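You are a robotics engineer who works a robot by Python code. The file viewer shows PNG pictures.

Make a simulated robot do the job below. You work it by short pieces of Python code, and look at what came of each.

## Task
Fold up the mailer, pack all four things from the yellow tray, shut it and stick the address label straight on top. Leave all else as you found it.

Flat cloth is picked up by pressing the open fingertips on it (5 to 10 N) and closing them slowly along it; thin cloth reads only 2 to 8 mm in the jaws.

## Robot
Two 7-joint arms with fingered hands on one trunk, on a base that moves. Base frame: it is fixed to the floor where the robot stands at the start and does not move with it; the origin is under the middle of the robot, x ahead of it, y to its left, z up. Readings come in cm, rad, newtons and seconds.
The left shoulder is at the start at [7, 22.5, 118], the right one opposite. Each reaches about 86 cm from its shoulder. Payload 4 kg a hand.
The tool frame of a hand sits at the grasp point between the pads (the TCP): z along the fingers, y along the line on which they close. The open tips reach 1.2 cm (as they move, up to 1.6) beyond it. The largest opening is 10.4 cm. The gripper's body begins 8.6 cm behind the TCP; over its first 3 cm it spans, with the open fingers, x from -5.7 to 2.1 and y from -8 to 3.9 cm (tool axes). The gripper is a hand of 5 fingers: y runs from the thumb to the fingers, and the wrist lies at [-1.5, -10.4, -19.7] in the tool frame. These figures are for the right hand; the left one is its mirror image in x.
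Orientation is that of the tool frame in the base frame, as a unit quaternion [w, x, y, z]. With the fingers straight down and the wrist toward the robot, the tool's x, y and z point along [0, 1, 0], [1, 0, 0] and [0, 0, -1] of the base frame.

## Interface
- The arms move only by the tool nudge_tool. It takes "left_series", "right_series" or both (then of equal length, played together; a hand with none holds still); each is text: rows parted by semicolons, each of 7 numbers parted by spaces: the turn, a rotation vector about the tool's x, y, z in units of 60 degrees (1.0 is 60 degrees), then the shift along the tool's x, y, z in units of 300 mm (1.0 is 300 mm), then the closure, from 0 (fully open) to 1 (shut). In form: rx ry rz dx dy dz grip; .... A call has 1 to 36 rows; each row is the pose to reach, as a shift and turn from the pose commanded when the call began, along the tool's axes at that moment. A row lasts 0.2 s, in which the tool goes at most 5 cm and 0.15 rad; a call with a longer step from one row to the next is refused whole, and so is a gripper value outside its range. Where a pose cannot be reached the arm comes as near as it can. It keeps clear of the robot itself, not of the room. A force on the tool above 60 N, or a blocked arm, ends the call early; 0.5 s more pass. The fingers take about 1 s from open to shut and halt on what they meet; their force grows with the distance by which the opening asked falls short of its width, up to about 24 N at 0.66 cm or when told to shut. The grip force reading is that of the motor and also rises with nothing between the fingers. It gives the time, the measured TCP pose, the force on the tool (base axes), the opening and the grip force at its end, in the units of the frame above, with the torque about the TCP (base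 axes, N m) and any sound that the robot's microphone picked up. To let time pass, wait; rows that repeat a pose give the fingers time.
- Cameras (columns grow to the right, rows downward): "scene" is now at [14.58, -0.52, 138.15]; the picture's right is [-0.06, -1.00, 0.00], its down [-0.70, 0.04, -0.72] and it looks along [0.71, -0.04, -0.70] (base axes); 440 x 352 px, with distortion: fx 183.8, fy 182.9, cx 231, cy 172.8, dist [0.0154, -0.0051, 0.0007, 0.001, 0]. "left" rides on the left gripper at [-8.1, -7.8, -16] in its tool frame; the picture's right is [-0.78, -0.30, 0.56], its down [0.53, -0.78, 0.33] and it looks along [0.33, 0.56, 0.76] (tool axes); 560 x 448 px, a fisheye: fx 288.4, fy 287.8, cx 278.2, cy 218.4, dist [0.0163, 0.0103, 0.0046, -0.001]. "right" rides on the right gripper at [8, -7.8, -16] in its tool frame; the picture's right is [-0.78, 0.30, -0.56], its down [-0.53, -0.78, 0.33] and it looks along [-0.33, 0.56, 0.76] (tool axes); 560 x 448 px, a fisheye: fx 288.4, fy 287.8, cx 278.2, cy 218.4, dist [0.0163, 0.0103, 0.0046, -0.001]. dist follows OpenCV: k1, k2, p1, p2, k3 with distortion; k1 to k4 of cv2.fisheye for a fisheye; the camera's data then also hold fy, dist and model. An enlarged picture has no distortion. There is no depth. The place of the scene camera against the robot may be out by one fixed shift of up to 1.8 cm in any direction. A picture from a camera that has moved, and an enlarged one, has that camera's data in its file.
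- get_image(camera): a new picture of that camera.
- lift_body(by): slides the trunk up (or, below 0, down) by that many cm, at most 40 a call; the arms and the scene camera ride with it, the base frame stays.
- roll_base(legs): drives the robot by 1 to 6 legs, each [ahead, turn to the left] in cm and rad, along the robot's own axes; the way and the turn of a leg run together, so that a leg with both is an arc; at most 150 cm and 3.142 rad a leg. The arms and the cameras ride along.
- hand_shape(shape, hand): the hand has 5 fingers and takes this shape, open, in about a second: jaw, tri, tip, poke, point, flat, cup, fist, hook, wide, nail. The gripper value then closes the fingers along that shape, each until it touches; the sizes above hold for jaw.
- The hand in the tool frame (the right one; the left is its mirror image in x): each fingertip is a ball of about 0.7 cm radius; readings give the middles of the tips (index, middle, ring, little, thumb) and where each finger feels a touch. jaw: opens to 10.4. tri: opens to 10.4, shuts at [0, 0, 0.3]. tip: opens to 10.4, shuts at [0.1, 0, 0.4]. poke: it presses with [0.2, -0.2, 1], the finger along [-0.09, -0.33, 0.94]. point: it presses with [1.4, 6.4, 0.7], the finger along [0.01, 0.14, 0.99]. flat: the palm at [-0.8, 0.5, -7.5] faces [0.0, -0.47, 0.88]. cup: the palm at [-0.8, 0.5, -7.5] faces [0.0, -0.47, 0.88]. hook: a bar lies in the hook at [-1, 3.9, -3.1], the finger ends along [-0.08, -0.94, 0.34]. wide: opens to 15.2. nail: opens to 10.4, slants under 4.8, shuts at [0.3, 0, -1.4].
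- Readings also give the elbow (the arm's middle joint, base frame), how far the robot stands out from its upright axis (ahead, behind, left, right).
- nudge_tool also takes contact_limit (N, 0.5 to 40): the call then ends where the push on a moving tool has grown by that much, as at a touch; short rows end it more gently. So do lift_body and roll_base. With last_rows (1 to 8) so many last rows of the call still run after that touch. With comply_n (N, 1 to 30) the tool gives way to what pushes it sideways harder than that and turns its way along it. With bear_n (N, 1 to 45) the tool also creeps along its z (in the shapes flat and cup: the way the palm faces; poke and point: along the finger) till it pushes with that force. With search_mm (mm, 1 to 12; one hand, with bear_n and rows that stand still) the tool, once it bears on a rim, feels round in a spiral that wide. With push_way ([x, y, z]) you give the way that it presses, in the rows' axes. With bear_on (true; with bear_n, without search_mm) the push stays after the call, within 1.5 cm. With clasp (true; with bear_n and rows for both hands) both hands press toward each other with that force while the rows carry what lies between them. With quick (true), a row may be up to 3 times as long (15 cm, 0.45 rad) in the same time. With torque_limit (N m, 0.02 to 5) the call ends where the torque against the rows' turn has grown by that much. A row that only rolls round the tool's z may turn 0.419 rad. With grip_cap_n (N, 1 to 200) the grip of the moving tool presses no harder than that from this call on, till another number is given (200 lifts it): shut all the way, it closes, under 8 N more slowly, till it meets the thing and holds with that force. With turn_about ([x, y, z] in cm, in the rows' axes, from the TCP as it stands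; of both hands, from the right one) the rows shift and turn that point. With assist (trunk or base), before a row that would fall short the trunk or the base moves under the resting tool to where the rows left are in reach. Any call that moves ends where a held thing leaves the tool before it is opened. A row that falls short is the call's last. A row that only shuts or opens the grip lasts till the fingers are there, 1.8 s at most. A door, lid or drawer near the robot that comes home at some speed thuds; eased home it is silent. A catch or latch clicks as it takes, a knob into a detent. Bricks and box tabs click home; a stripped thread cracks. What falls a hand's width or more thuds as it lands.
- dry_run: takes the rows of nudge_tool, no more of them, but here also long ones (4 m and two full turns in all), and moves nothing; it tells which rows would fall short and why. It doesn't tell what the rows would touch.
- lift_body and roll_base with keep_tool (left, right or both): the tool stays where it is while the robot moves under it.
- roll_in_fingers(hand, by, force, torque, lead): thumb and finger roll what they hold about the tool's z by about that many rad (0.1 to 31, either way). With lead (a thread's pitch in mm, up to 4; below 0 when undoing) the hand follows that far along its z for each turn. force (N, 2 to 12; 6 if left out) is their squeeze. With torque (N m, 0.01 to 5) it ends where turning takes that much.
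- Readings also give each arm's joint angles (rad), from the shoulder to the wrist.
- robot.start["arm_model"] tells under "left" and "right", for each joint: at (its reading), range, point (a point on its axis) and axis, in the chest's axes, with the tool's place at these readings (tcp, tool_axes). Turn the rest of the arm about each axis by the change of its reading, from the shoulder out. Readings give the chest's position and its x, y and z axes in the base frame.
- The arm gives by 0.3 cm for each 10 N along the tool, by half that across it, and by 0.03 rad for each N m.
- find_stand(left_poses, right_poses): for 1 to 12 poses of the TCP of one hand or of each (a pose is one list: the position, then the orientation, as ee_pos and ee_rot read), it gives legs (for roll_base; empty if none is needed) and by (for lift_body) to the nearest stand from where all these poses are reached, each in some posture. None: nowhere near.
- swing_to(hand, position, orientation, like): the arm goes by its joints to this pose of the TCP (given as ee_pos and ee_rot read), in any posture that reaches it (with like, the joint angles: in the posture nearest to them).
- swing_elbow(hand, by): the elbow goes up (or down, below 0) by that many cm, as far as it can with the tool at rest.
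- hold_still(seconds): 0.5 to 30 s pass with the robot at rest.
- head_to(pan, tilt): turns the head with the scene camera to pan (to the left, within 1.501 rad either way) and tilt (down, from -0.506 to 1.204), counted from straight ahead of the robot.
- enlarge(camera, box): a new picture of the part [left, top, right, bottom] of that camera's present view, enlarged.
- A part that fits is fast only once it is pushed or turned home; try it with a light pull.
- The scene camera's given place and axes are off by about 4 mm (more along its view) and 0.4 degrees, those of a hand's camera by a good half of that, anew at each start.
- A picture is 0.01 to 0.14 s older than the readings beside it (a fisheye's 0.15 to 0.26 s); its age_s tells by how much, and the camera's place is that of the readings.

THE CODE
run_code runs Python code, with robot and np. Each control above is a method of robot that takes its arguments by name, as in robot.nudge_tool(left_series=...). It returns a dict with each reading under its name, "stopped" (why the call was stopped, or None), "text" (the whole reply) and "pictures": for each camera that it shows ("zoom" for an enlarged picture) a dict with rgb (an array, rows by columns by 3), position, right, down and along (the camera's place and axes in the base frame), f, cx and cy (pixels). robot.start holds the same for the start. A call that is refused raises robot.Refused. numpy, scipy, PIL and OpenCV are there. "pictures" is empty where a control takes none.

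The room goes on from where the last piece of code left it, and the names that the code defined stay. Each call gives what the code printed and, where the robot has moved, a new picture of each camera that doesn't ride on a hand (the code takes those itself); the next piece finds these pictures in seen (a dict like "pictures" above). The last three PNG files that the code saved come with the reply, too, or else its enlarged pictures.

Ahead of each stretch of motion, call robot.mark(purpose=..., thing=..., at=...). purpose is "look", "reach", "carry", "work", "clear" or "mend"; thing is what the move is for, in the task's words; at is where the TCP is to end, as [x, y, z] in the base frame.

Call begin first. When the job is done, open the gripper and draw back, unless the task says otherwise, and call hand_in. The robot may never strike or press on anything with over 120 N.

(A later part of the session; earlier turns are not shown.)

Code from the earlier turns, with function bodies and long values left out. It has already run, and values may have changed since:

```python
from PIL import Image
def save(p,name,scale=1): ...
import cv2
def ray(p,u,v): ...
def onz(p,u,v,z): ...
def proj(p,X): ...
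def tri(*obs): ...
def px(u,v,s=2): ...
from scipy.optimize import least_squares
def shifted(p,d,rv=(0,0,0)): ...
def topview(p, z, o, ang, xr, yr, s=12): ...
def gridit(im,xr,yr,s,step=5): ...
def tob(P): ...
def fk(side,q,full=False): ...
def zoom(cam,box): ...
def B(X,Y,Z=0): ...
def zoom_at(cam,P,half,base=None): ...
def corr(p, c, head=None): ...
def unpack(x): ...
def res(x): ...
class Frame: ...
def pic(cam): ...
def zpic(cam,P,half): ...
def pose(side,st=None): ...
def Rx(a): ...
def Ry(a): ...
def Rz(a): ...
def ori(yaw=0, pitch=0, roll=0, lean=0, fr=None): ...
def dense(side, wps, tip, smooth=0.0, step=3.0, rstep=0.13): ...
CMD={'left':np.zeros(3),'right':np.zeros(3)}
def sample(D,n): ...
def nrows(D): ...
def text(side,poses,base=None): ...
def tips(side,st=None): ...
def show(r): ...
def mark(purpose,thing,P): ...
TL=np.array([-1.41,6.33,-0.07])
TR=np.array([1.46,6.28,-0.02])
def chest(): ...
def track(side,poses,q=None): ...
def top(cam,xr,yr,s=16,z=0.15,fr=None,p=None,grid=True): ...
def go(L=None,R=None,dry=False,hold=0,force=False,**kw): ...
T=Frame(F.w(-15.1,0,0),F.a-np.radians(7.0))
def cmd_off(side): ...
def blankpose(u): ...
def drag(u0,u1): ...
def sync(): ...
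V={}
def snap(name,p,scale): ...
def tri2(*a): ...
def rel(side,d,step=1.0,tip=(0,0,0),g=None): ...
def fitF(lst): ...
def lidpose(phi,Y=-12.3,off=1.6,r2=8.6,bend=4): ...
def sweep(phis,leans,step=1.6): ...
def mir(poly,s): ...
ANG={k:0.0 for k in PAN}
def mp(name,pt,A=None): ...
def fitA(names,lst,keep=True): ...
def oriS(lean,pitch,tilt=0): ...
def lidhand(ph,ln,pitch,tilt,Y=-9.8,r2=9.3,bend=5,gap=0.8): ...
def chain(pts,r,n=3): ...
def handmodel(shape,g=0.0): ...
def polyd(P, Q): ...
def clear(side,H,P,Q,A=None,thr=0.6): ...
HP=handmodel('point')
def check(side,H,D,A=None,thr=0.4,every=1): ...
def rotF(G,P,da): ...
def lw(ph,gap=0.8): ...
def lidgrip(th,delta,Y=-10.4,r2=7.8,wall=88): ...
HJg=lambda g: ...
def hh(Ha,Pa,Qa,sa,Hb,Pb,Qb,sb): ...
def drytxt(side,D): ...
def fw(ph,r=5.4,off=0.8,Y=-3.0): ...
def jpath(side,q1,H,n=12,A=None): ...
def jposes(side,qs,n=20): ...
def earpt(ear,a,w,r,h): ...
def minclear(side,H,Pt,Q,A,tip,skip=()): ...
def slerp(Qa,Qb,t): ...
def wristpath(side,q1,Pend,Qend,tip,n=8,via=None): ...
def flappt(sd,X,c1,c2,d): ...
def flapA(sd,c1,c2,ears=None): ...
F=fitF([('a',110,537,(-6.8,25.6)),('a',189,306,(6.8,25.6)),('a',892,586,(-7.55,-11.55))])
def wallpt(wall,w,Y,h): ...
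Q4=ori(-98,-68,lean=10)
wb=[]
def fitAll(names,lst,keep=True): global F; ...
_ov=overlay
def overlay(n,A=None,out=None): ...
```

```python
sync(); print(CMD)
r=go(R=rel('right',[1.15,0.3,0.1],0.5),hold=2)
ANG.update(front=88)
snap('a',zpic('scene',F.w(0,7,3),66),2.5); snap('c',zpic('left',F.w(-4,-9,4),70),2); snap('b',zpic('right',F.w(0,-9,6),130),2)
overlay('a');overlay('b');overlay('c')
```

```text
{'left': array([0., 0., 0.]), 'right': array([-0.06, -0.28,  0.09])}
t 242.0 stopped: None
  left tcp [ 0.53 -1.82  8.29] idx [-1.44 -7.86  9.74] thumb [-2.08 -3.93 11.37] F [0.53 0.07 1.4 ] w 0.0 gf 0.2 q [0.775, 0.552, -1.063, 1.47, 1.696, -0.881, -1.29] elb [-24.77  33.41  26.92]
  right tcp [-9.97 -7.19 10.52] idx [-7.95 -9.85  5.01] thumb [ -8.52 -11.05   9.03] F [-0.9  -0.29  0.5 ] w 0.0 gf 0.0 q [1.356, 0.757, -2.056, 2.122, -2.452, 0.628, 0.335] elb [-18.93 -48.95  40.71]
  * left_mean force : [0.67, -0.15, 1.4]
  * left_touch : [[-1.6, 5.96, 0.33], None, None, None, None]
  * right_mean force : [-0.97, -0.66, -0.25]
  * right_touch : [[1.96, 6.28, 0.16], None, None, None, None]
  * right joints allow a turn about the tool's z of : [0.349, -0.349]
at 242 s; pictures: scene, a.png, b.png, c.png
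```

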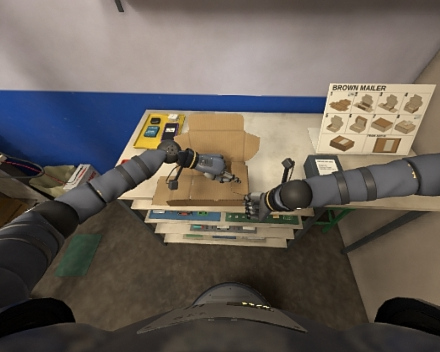

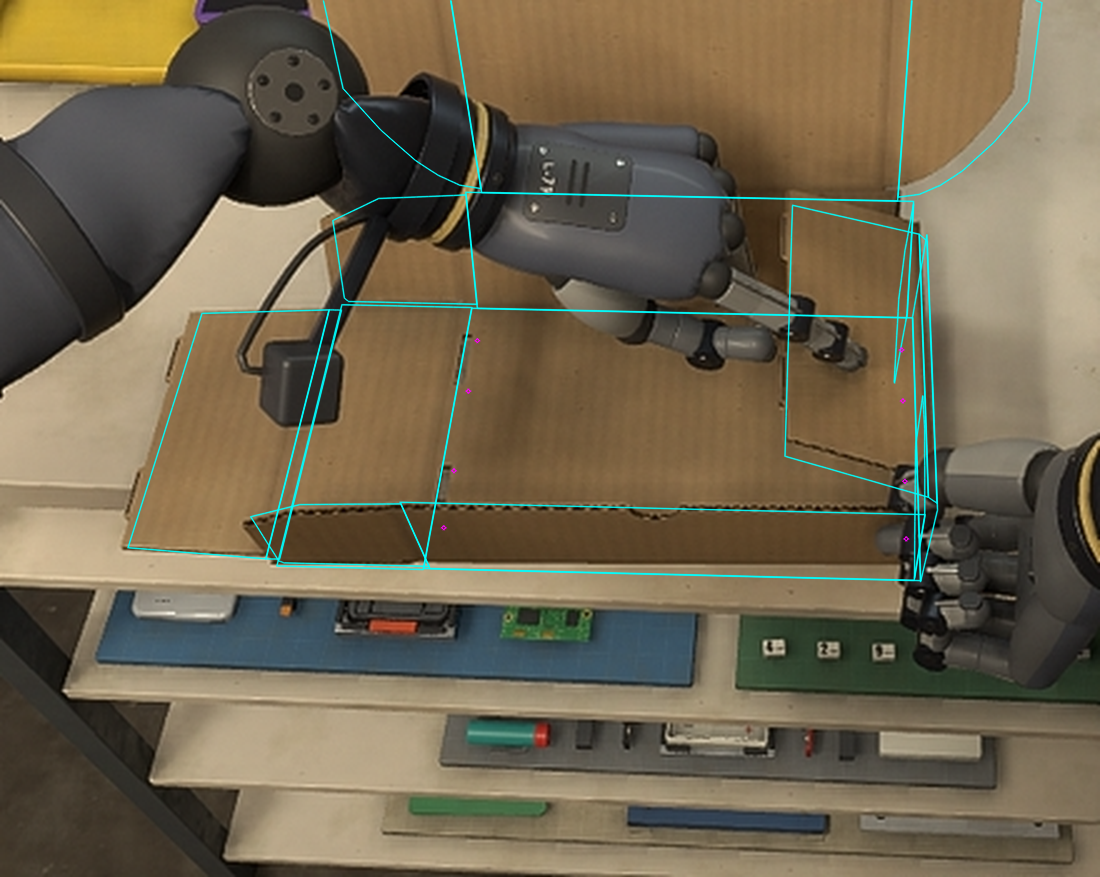

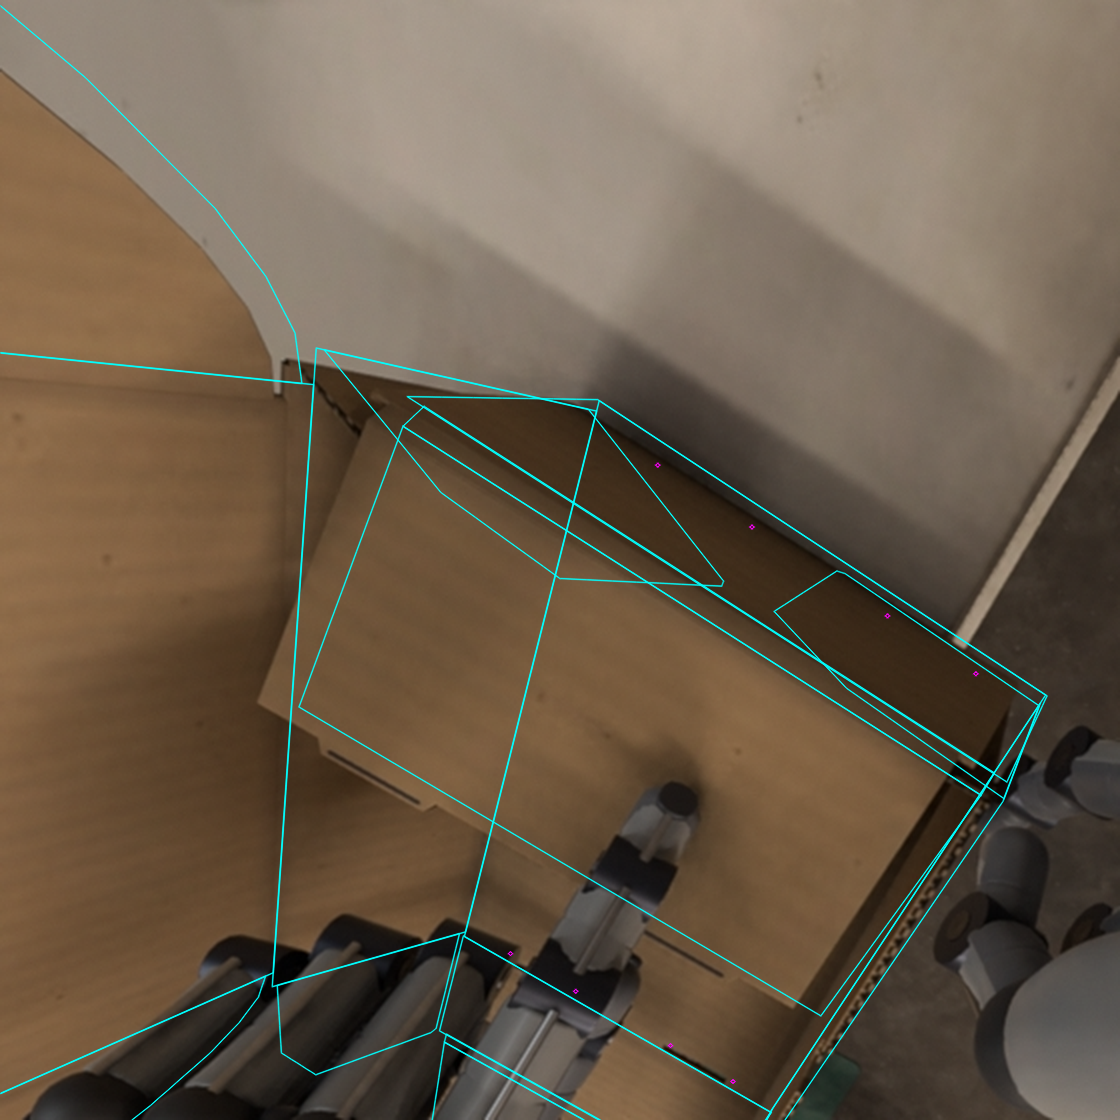

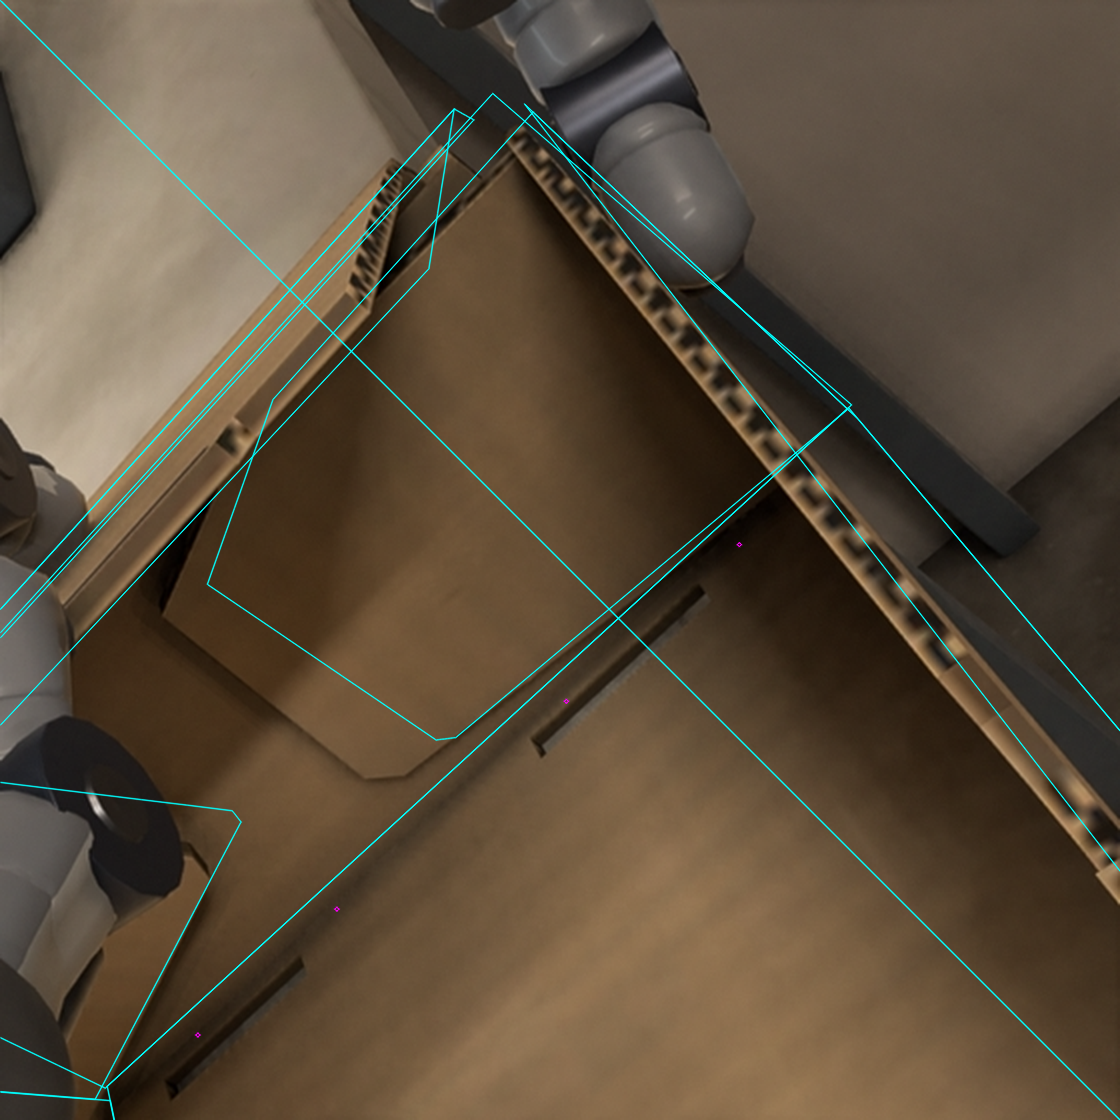

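```python
fitAll(['front','earFR','back','earBR','outR','stripR','inR'],[
('a',123,549,'inL',(-6.8,25.6)),('a',191,313,'inL',(6.8,25.6)),('a',244,523,'earFL',(-12.5,18.2)),('a',468,335,'floor',(5.4,10.93)),('a',448,467,'floor',(-2.3,10.93)),
('a',788,439,'inR',(-6.8,-25.6)),('a',790,191,'inR',(6.8,-25.6)),
('b',259,702,'inR',(6.8,-25.6)),('b',794,1007,'inR',(-6.8,-25.6)),('b',286,361,'back',(14.25,-11.25)),('b',947,780,'inR',(-7.2,-19)),('b',366,420,'inR',(7.2,-19)),
('c',702,593,'floor',(-5.4,-10.93)),('c',538,748,'floor',(-2.3,-10.93)),('c',301,966,'floor',(2.3,-10.93)),('c',171,1090,'floor',(5.4,-10.93)),('c',366,776,'earFR',(-7.95,-18.2)),('c',163,612,'earFR',(-12.5,-18.2)),('c',519,138,'front',(-14.25,-11.25)),('c',358,303,'inR',(-6.8,-25.6)),('c',190,848,'earBR',(7.95,-18.2)),('c',442,148,'outR',(-7.55,-18.35))])
print(tips('left')[0],tips('right')[0],[mp(k,p).round(2) for k,p in(('earFR',(-13.8,-15.7)),('earBR',(13.8,-15.7)),('inR',(0,-19)),('inR',(0,-25.6)))])
```

```text
shift [0.52 0.37 1.48] T [4.55 3.65 0.  ] 2.2 {'front': 83.4, 'earFR': 89.0, 'back': 66.1, 'earBR': 94.8, 'outR': 86.3, 'stripR': 47.5, 'inR': 21.7} res [-0.  1. -0.  2.  1.  1.  0.  2.  0. -0. -1.  0. -3. -0.  2.  1.  0. -2. -6. -6.  3. -5.  1.  1.  0.  6. -4.  7.  8. -1.  2.  2. 14.  1.  1. -8. -6.
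 -7. -5.  4.  4. -1.  1.  3.]
[-2.17 -8.18  9.74] [-8.73 -9.99  5.01] [array([ -3.8 , -11.33,   6.9 ]), array([  5.99, -10.88,   7.69]), array([  0.  , -11.54,   7.38]), array([ 0.  , -5.53, 10.12])]
at 242 s; pictures: none, as the robot has not moved
```

```python
def flatY(panel,P,A=None):
    X=P[0]; s_=1 if panel[-1]=='L' else -1
    ys=np.linspace(19,26,141); d=[np.linalg.norm(mp(panel,(X,s_*y,-0.8),A)-P) for y in ys]; i=int(np.argmin(d)); return s_*ys[i],d[i]
P0=tips('left')[0]; y0,e=flatY('inR',P0); print(y0,e)
A=dict(ANG); A.update(outR=93,stripR=48,inR=23)
dL=mp('inR',(P0[0],y0,-.8),A)-mp('inR',(P0[0],y0,-.8)); print(dL)
sync(); print(CMD)
Q5=ori(-90,-78,lean=-5); Q0=pose('right')[1]
def dustpt(w,sd='R',X=22.5,Y=14.9):
    A=dict(ANG); A['back']=w; s_=1 if sd=='L' else -1
    return mp('dust'+sd,(X,s_*Y,-0.85),A),A
Pd=dustpt(66)[0]; print(Pd)
wa=[(F.w(-10.3,-10.6,5.2),Q0,0,1.0),(F.w(-10.3,-15,7),slerp(Q0,Q5,.2),0,3),(F.w(-2,-19.5,11),slerp(Q0,Q5,.6),0,4),(F.w(Pd+[-1,-4.3,0]),Q5,0,4),(F.w(Pd+[1.3,-3.3,0]),Q5,0,2.5),(F.w(Pd+[1.1,0,0]),Q5,0,2)]
D=dense('right',wa,TR,smooth=0.3); check('right',HP,D,thr=0.7)
wb=[]
for w in(68,76,83,90):
    Pe,Ae=dustpt(w); wb.append((F.w(Pe),Q5,0,1.2)); print(w,Pe.round(1),minclear('right',HP,Pe,Q5,Ae,TR,[('idx','dustR')]),clear('left',HP,*pose('left'),Ae,1.5))
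t,ps=drytxt('right',dense('right',wa+wb,TR,smooth=0.3)); print(t,len(ps))
```

```text
-23.05 0.047493746703505854
[ 0.    1.17 -0.57]
{'left': array([0., 0., 0.]), 'right': array([ 0.12, -0.13,  0.11])}
[ 12.71 -14.9   14.21]
 row 0 [('idx', 'front', 0.2), ('idx', 'earFR', 0.3)]
 row 13 [('mid', 'dustR', 0.7)]
68 [ 12.2 -14.9  14.4] ('thumb', 'dustR', 0.2) [('idx', 'inR', -0.1), ('thumb', 'inR', 0.9)]
76 [ 10.2 -14.9  14.9] ('thumb', 'dustR', 0.6) [('idx', 'inR', -0.1), ('thumb', 'inR', 0.9)]
83 [  8.4 -14.9  15.1] ('mid', 'dustR', 0.8) [('idx', 'inR', -0.1), ('thumb', 'inR', 0.9)]
90 [  6.5 -14.9  15.1] ('mid', 'dustR', 0.8) [('palm', 'lid', 0.6), ('palm', 'tuck', 0.9), ('wrist', 'lid', 1.0), ('wrist', 'tuck', 0.6), ('wrist', 'dustL', 1.3), ('idx', 'inR', -0.1), ('lit', 'lid', 1.3), ('thumb', 'inR', 0.9)]
every row is in reach 20
at 242 s; pictures: scene
```

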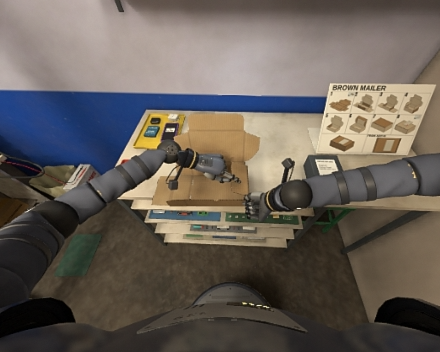

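```python
QL=ori(-91,20,lean=21)
pl,Rl=pose('left'); Pc=F.b(pl+Rl@TL)
mark('work','mailer: right side wall',F.w(Pc+[0,1.1,-0.55])-QL@TL)
r=go(L=dense('left',[(F.w(Pc+[-0.1,1.1,-0.55]),QL,0,0.5)],TL))
mark('reach','mailer: back wall, by the right dust flap',wa[-1][0]-Q5@TR)
r=go(R=dense('right',wa,TR,smooth=0.3))
snap('a',zpic('scene',F.w(0,4,3),70),2.5); snap('c',zpic('left',F.w(-3,-9,4),80),2); snap('b',pic('right'),2)
overlay('a');overlay('b');overlay('c')
```

```text
t 243.1 stopped: None
  left tcp [-0.21 -1.14  7.92] idx [-2.27 -7.03  9.44] thumb [-3.27 -3.09 10.67] F [-0.26 -1.28  2.3 ] w 0.0 gf 0.1 q [0.67, 0.616, -1.009, 1.559, 1.686, -0.749, -1.426] elb [-27.36  35.23  25.55]
  right tcp [-10.69  -7.28  10.53] idx [-8.72 -9.99  5.03] thumb [ -9.33 -11.18   9.05] F [-0.14  0.97  0.4 ] w 9.58 gf 0.0 q [1.356, 0.757, -2.056, 2.121, -2.454, 0.628, 0.335] elb [-20.72 -48.8   40.71]
  * left_touch : [[-1.5, 6.03, 0.29], None, None, None, None]
  * left joints allow a turn about the tool's z of : [3.84, -1.745]
t 246.5 stopped: None
  left tcp [-0.11 -1.15  7.89] idx [-2.32 -7.04  9.38] thumb [-3.16 -3.1  10.66] F [-0.63 -0.03  3.7 ] w 0.0 gf 0.0 q [0.663, 0.611, -1.007, 1.543, 1.695, -0.749, -1.447] elb [-27.45  35.08  25.76]
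  right tcp [ 12.89 -13.57  20.42] idx [ 13.81 -14.93  14.19] thumb [ 14.46 -16.82  17.93] F [ 0.08 -0.44 -0.7 ] w 0.02 gf 0.1 q [1.428, 0.485, -1.744, 0.888, -0.764, 1.168, -1.388] elb [-15.83 -40.83  42.68]
  * left_touch : [[-1.69, 5.92, 0.39], None, None, None, None]
  * right joints allow a turn about the tool's z of : [0.349, -1.571]
at 247 s; pictures: scene, a.png, b.png, c.png
```

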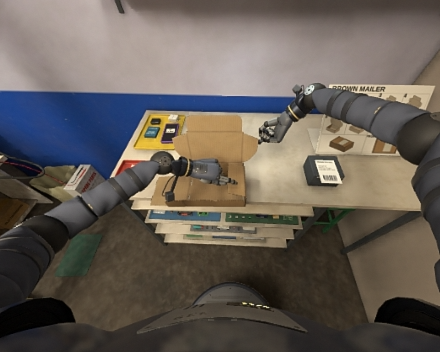

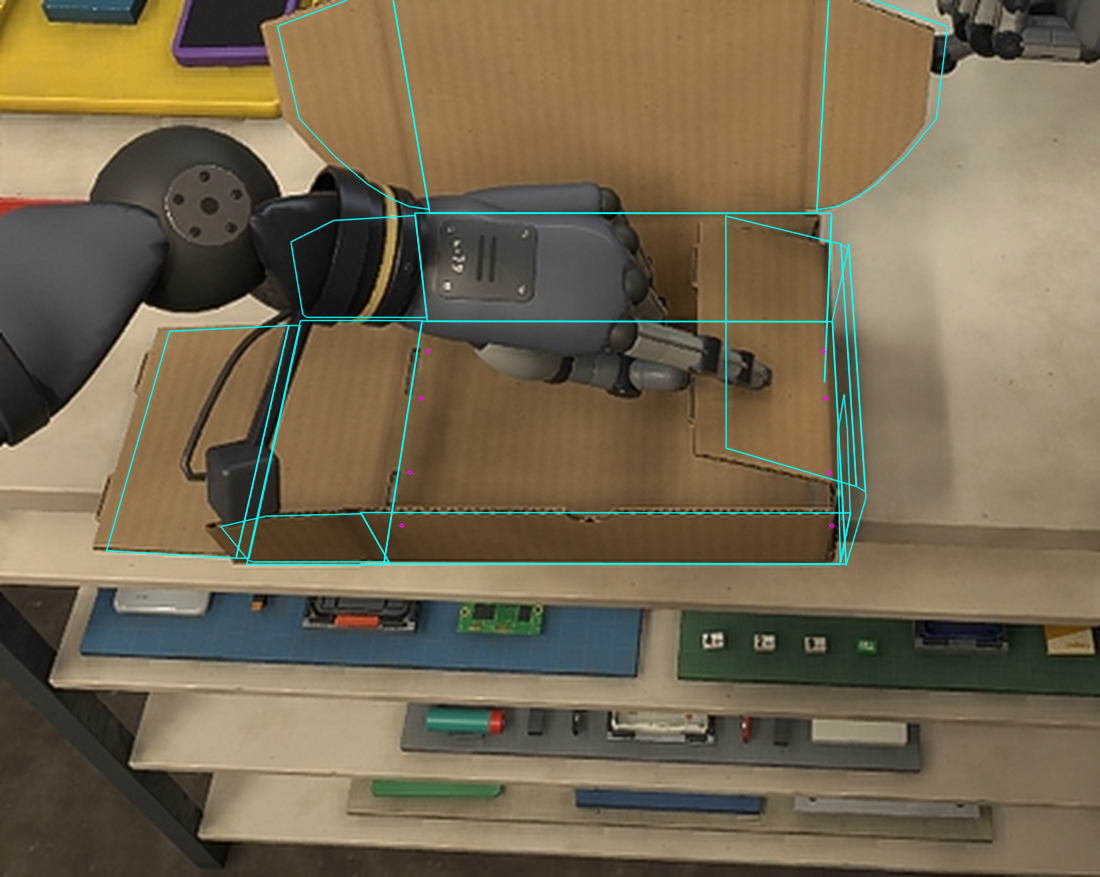

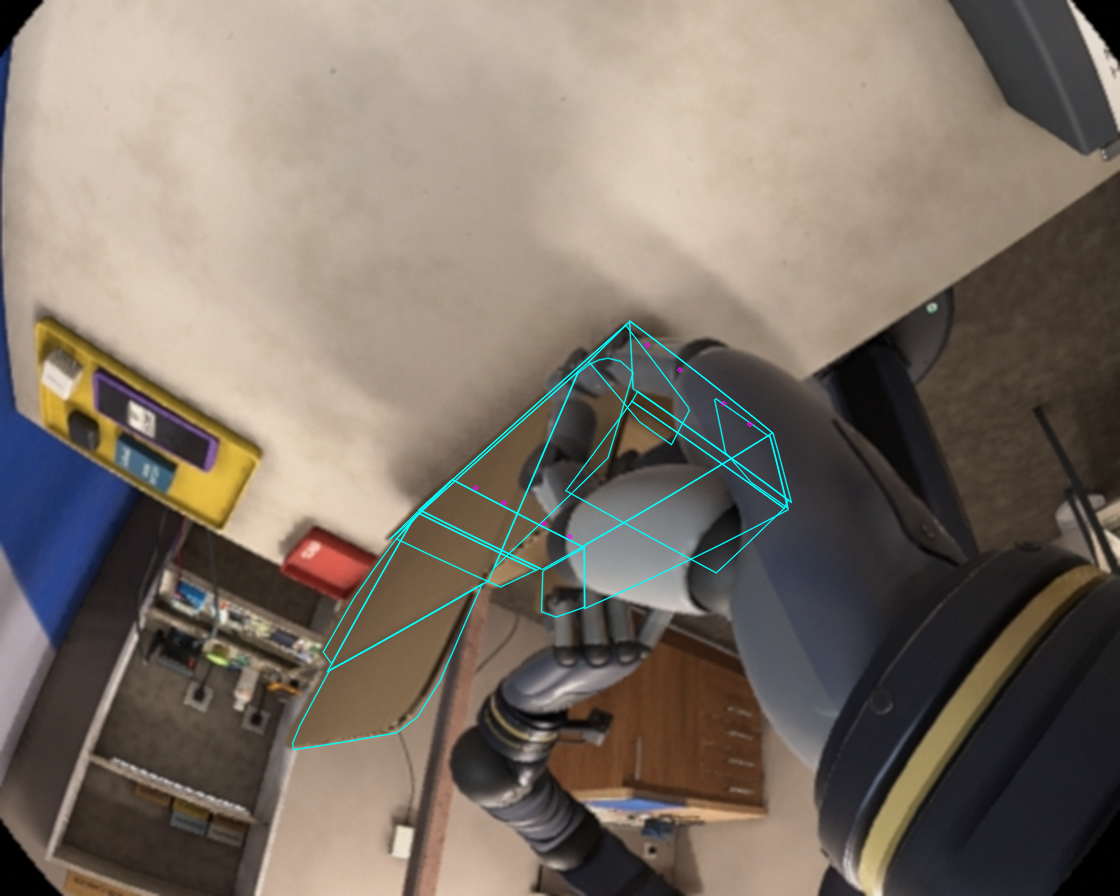

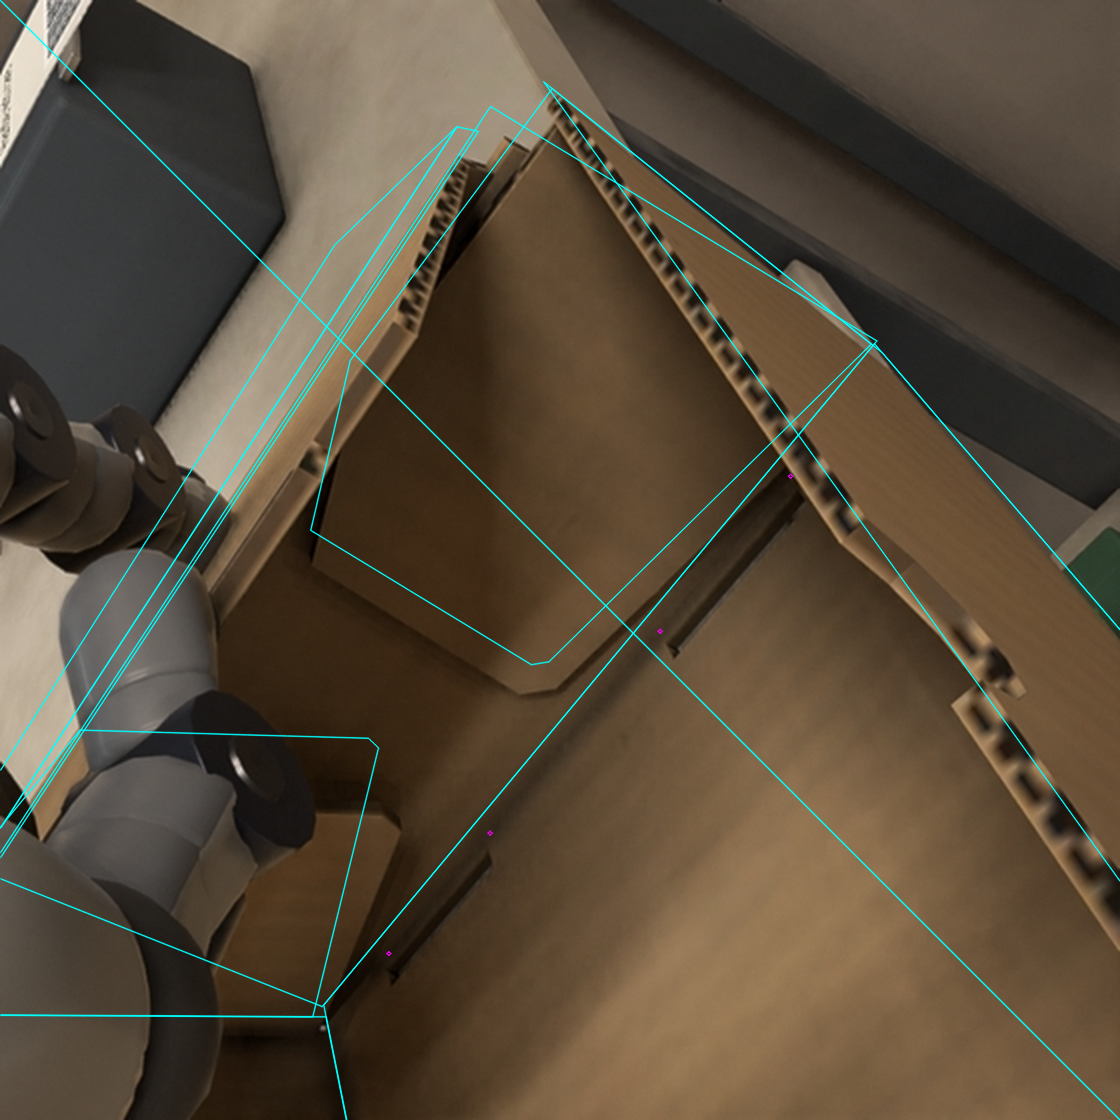

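```python
fitAll(['front','earFR','back','earBR','outR','stripR','inR','lid'],[
('a',94,548,'inL',(-6.8,25.6)),('a',158,329,'inL',(6.8,25.6)),('a',206,523,'earFL',(-12.5,18.2)),('a',416,349,'floor',(5.4,10.93)),('a',396,472,'floor',(-2.3,10.93)),
('a',694,455,'inR',(-6.8,-25.6)),('a',700,223,'inR',(6.8,-25.6)),('a',262,22,'dustL',(25.8,16.3)),('a',933,28,'dustR',(25.8,-16.3)),('a',818,215,'back',(14.25,-11.25)),
('c',672,650,'floor',(-2.3,-10.93)),('c',489,860,'floor',(2.3,-10.93)),('c',392,975,'floor',(5.4,-10.93)),('c',520,692,'earFR',(-7.95,-18.2)),('c',312,565,'earFR',(-12.5,-18.2)),('c',553,105,'front',(-14.25,-11.25)),('c',408,328,'inR',(-6.8,-25.6)),('c',385,815,'earBR',(7.95,-18.2)),('c',507,140,'outR',(-7.55,-18.35)),('c',465,163,'inR',(-7.2,-19))])
print(tips('left')[0],tips('right')[0],[mp(k,p).round(2) for k,p in(('earFR',(-13.8,-15.7)),('earBR',(13.8,-15.7)),('inR',(0,-19)),('inR',(0,-25.6)))])
sync(); print(CMD)
wb=[(F.w(dustpt(66)[0]+[0.8,0,0]),Q5,0,1.0)]
for w in(68,76,83,90):
    Pe,Ae=dustpt(w); wb.append((F.w(Pe),Q5,0,1.0)); print(w,Pe.round(1),clear('left',HP,*pose('left'),Ae,1.5))
mark('work','mailer: back wall',wb[-1][0]-Q5@TR)
r=go(R=dense('right',wb,TR,smooth=0.3),hold=2)
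ANG.update(back=89,earBR=90)
snap('a',zpic('scene',F.w(0,4,3),70),2.5); snap('c',zpic('left',F.w(-3,-9,4),80),2); snap('b',pic('right'),2)
overlay('a');overlay('b');overlay('c')
```

```text
shift [0.09 0.54 0.13] T [4.62 4.19 0.  ] 2.33 {'front': 83.1, 'earFR': 90.1, 'back': 66.9, 'earBR': 103.4, 'outR': 89.9, 'stripR': 44.9, 'inR': 26.9, 'lid': 11.8} res [ 2.  2.  1.  1.  3.  3.  2.  2.  4. -0.  5. -2.  1. -1.  3.  4.  2. -3.  3. -3. -3.  8.  7.  0.  2.  6. 15.  1. -0. -8. -3. -5. -3.  6.  0. -0. -4.
  0.  1. -3.]
[-2.43 -7.57  9.38] [ 13.68 -15.49  14.19] [array([ -3.84, -11.24,   6.92]), array([  5.99, -10.22,   7.62]), array([  0.  , -11.1 ,   7.39]), array([ 0.  , -4.84,  9.46])]
{'left': array([0., 0., 0.]), 'right': array([0., 0., 0.])}
68 [ 12.3 -14.9  14.4] [('idx', 'inR', -0.0), ('thumb', 'inR', 0.8)]
76 [ 10.3 -14.9  14.9] [('idx', 'inR', -0.0), ('thumb', 'inR', 0.8)]
83 [  8.5 -14.9  15.1] [('idx', 'inR', -0.0), ('thumb', 'inR', 0.8)]
90 [  6.6 -14.9  15.1] [('idx', 'inR', -0.0), ('thumb', 'inR', 0.8)]
t 249.0 stopped: None
  left tcp [-0.22 -1.67  7.89] idx [-2.32 -7.48  9.25] thumb [-3.27 -3.62 10.65] F [-0.08 -0.29  1.5 ] w 0.0 gf 0.0 q [0.672, 0.618, -1.009, 1.559, 1.686, -0.752, -1.426] elb [-27.42  34.95  25.73]
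  right tcp [  5.81 -13.64  21.52] idx [  6.69 -15.02  15.29] thumb [  7.33 -16.91  19.03] F [-0.3  -1.06 -0.1 ] w 9.61 gf 0.0 q [1.522, 0.7, -1.84, 1.363, -0.806, 0.97, -1.201] elb [-18.79 -47.26  44.69]
  * left_mean force : [-0.15, -0.66, 1.67]
  * left_touch : [[-1.54, 5.96, 0.57], None, None, None, None]
  * right_mean force : [0.29, 0.0, 0.32]
  * right_touch : [[0.78, 6.47, 0.13], None, None, None, None]
  * right joints allow a turn about the tool's z of : [1.222, -1.745]
at 249 s; pictures: scene, a.png, b.png, c.png
```

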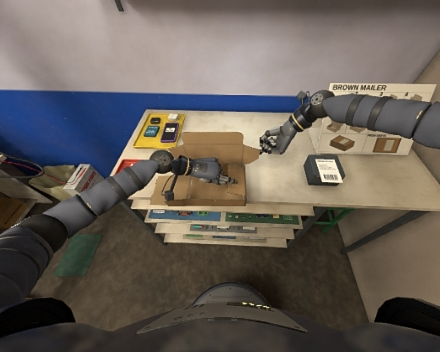

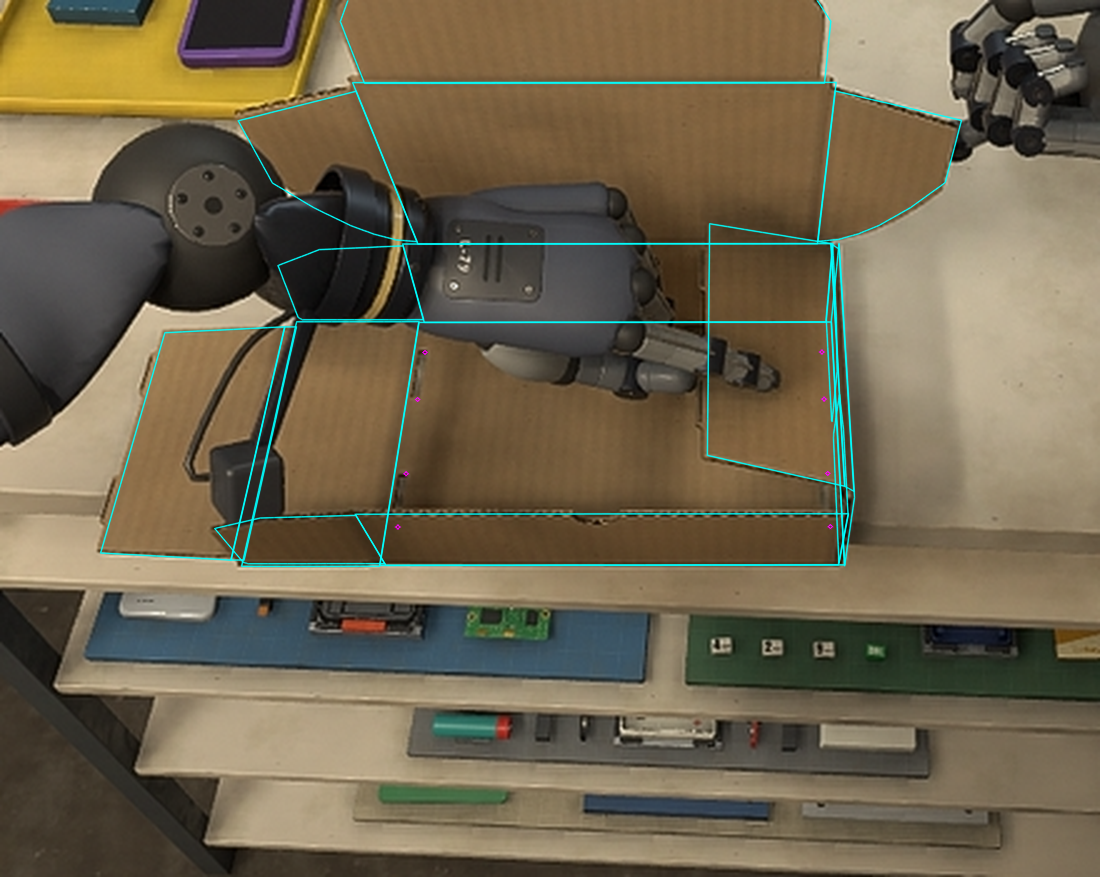

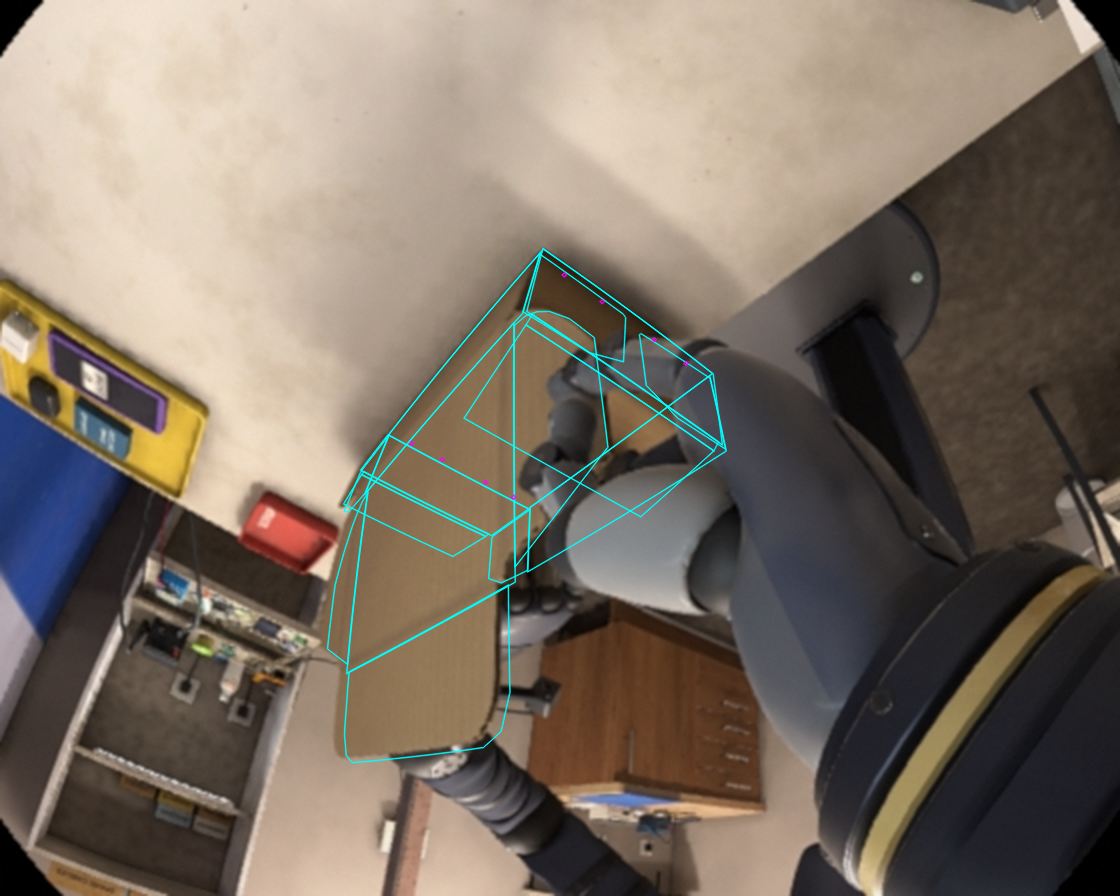

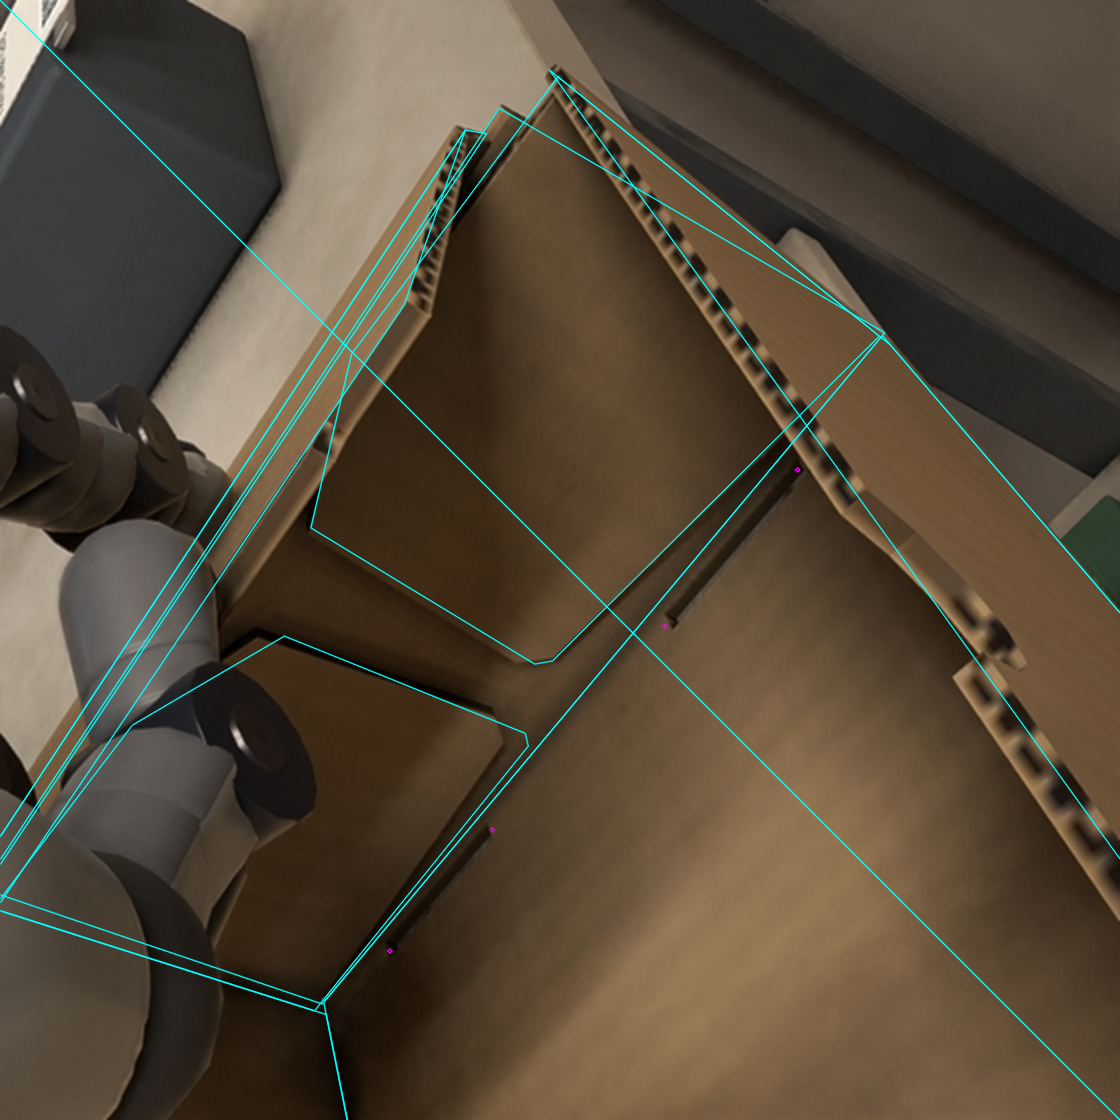

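```python
ANG.update(back=86,outR=90.5,stripR=47,inR=28)
pl,Rl=pose('left'); Pc=F.b(pl+Rl@TL); y0,e=flatY('inR',tips('left')[0]); print(Pc,y0,e)
def chainpt(sd,X,yf,c1,tot,off=-0.8):
    A=dict(ANG); A['out'+sd]=c1; a=min(90,tot*0.6); A['strip'+sd]=a; A['in'+sd]=tot-a
    return mp('in'+sd,(X,yf,off),A),A
wl=[]
for tot in(85,95,105,114):
    Pe,Ae=chainpt('R',Pc[0],y0+0.7*np.radians(tot-75),90.5,tot); wl.append((F.w(Pe),QL,0,0.7)); print(tot,Pe.round(2),clear('left',HP,F.w(Pe)-QL@TL,QL,Ae,1.0))
mark('work','mailer: right inner wall',wl[-1][0]-QL@TL)
r=go(L=dense('left',wl,TL),R=rel('right',[-0.6,0,0]),contact_limit=7,hold=2)
ANG.update(Ae); ANG['back']=88
snap('a',zpic('scene',F.w(0,4,3),70),2.5); snap('c',zpic('left',F.w(-3,-9,4),90),2)
overlay('a');overlay('c')
```

```text
[-2.44 -7.56  9.43] -22.9 0.13753204341343858
85 [-2.44 -7.28  8.43] [('idx', 'inR', -0.1), ('thumb', 'inR', 1.0)]
95 [-2.44 -7.23  7.72] [('idx', 'inR', -0.1)]
105 [-2.44 -7.29  7.05] [('idx', 'inR', -0.1)]
114 [-2.44 -7.44  6.47] [('idx', 'inR', -0.1)]
t 251.3 stopped: None
  left tcp [-0.32 -1.46  4.91] idx [-2.45 -7.36  6.43] thumb [-3.4  -3.39  7.66] F [-0.05 -0.19  2.8 ] w 0.0 gf 0.1 q [0.621, 0.583, -0.993, 1.484, 1.717, -0.738, -1.538] elb [-27.98  34.07  24.33]
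  right tcp [  5.21 -13.66  21.35] idx [  6.08 -15.03  15.12] thumb [  6.73 -16.93  18.85] F [-0.56  0.58 -0.2 ] w 0.04 gf 0.1 q [1.524, 0.712, -1.843, 1.393, -0.815, 0.958, -1.189] elb [-19.41 -47.9   45.02]
  * left_mean force : [0.33, 0.6, 3.5]
  * left_touch : [[-1.73, 6.89, 0.49], None, None, None, None]
  * right_mean force : [0.7, 0.43, 0.43]
  * left joints allow a turn about the tool's z of : [3.84, -0.524]
  * right joints allow a turn about the tool's z of : [1.222, -1.745]
at 251 s; pictures: scene, a.png, c.png
```

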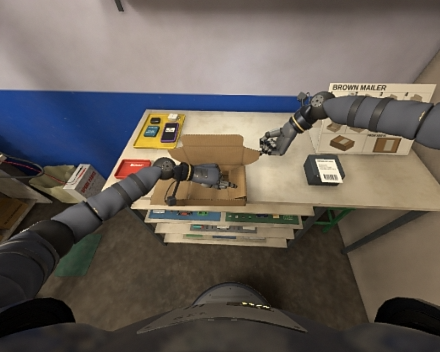

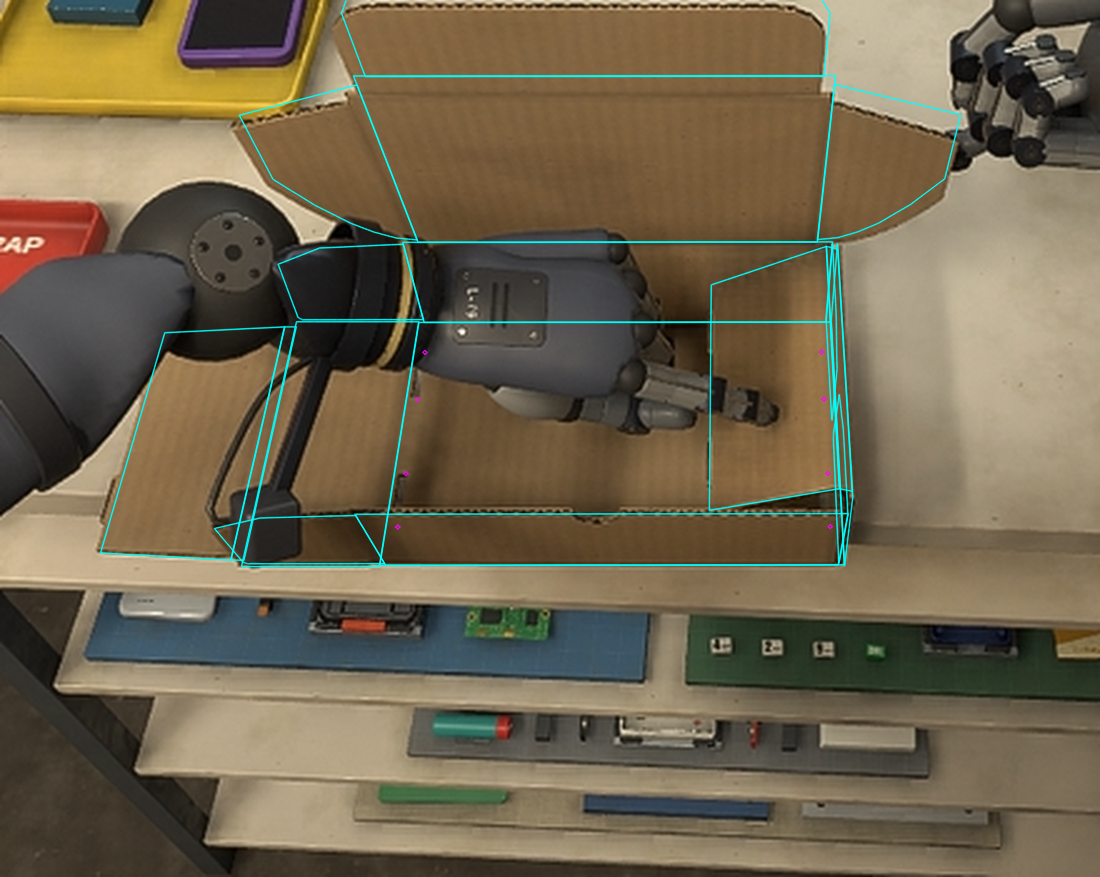

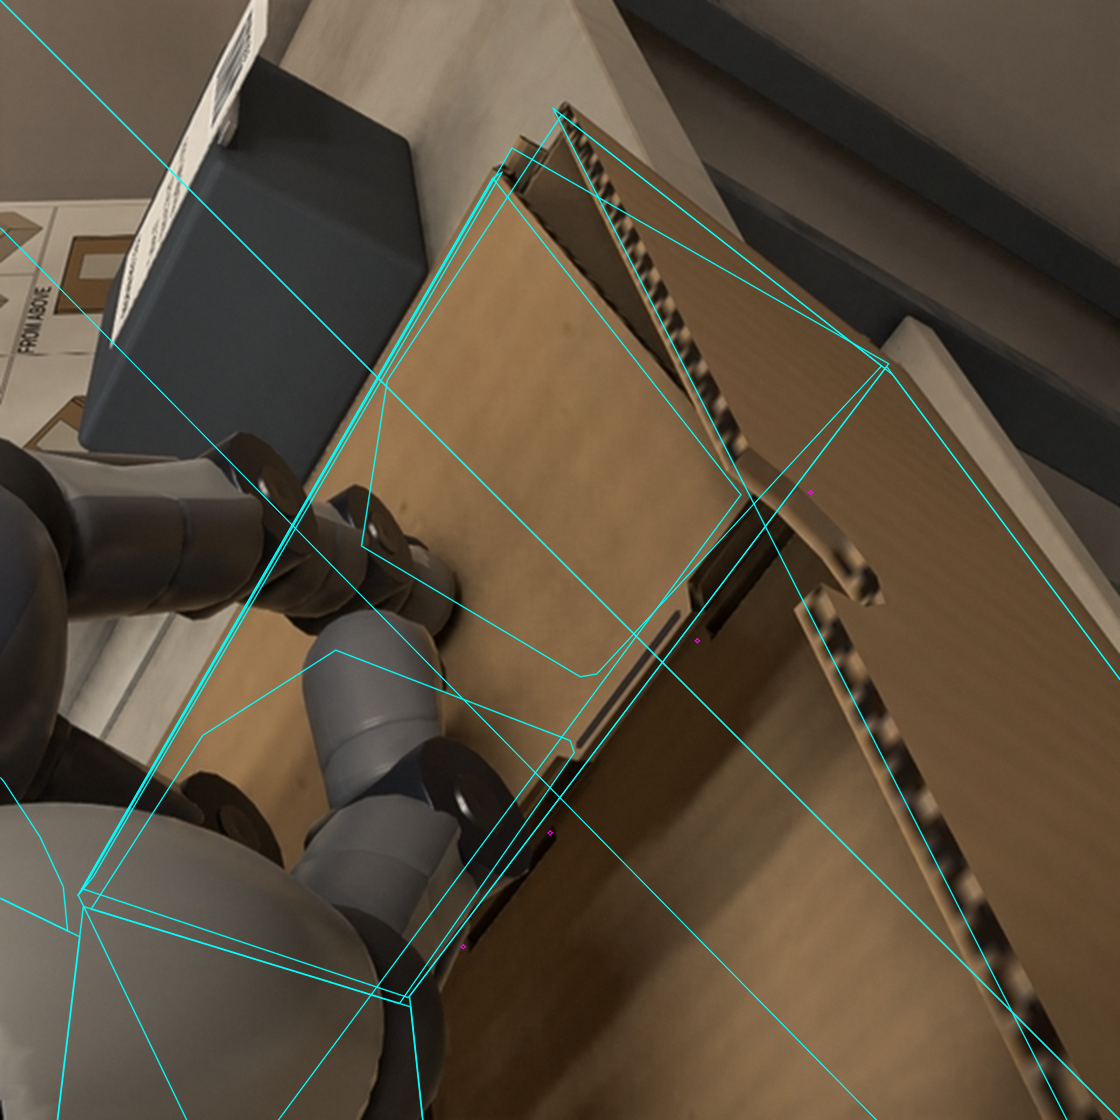

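```python
ANG.update(lid=14,back=89,outR=89)
sync(); print(CMD)
Q6=ori(-90,-75,lean=0); P0=F.b(pose('right')[0]+pose('right')[1]@TR)
wa=[(F.w(P0+[0.8,-1.2,0]),Q5,0,1.5),(F.w(P0+[0.5,-3.8,-1]),Q5,0,2.5),(F.w(1,-17.8,8),Q6,0,3.5),(F.w(-2.4,-14.5,4.7),Q6,0,2.5),(F.w(-2.4,-12.5,4.6),Q6,0,0.8)]
D=dense('right',wa,TR,smooth=0.3); check('right',HP,D,thr=0.6)
mark('reach','mailer: right outer wall',wa[-1][0]-Q6@TR)
r=go(R=D,hold=2)
snap('a',zpic('scene',F.w(0,-6,3),40),2.5); snap('b',zpic('right',F.w(0,-10,5),130),2); snap('c',zpic('left',F.w(-3,-9,4),90),2)
overlay('a');overlay('b');overlay('c')
```

```text
{'left': array([0., 0., 0.]), 'right': array([0., 0., 0.])}
 row 0 [('idx', 'dustR', -0.1)]
 row 1 [('idx', 'dustR', 0.5)]
 row 9 [('idx', 'outR', 0.4)]
 row 10 [('idx', 'earFR', 0.4), ('idx', 'outR', 0.1)]
t 254.0 stopped: None
  left tcp [-0.37 -1.47  4.89] idx [-2.5  -7.36  6.4 ] thumb [-3.44 -3.39  7.64] F [-0.54  0.67  2.9 ] w 0.0 gf 0.0 q [0.616, 0.576, -0.993, 1.471, 1.721, -0.738, -1.553] elb [-28.36  33.85  24.77]
  right tcp [ -4.   -10.89  10.69] idx [ -2.66 -12.5    4.79] thumb [ -2.21 -14.26   8.52] F [0.22 0.04 0.3 ] w 9.6 gf 0.2 q [1.396, 0.75, -2.009, 1.688, -1.126, 0.553, -1.037] elb [-20.58 -48.74  41.95]
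  * left_mean force : [-0.48, 0.12, 2.49]
  * left_touch : [[-1.93, 6.86, 0.5], None, None, None, None]
  * right_mean force : [0.19, -0.43, 0.02]
  * right joints allow a turn about the tool's z of : [4.887, -0.349]
at 254 s; pictures: scene, a.png, b.png, c.png
```

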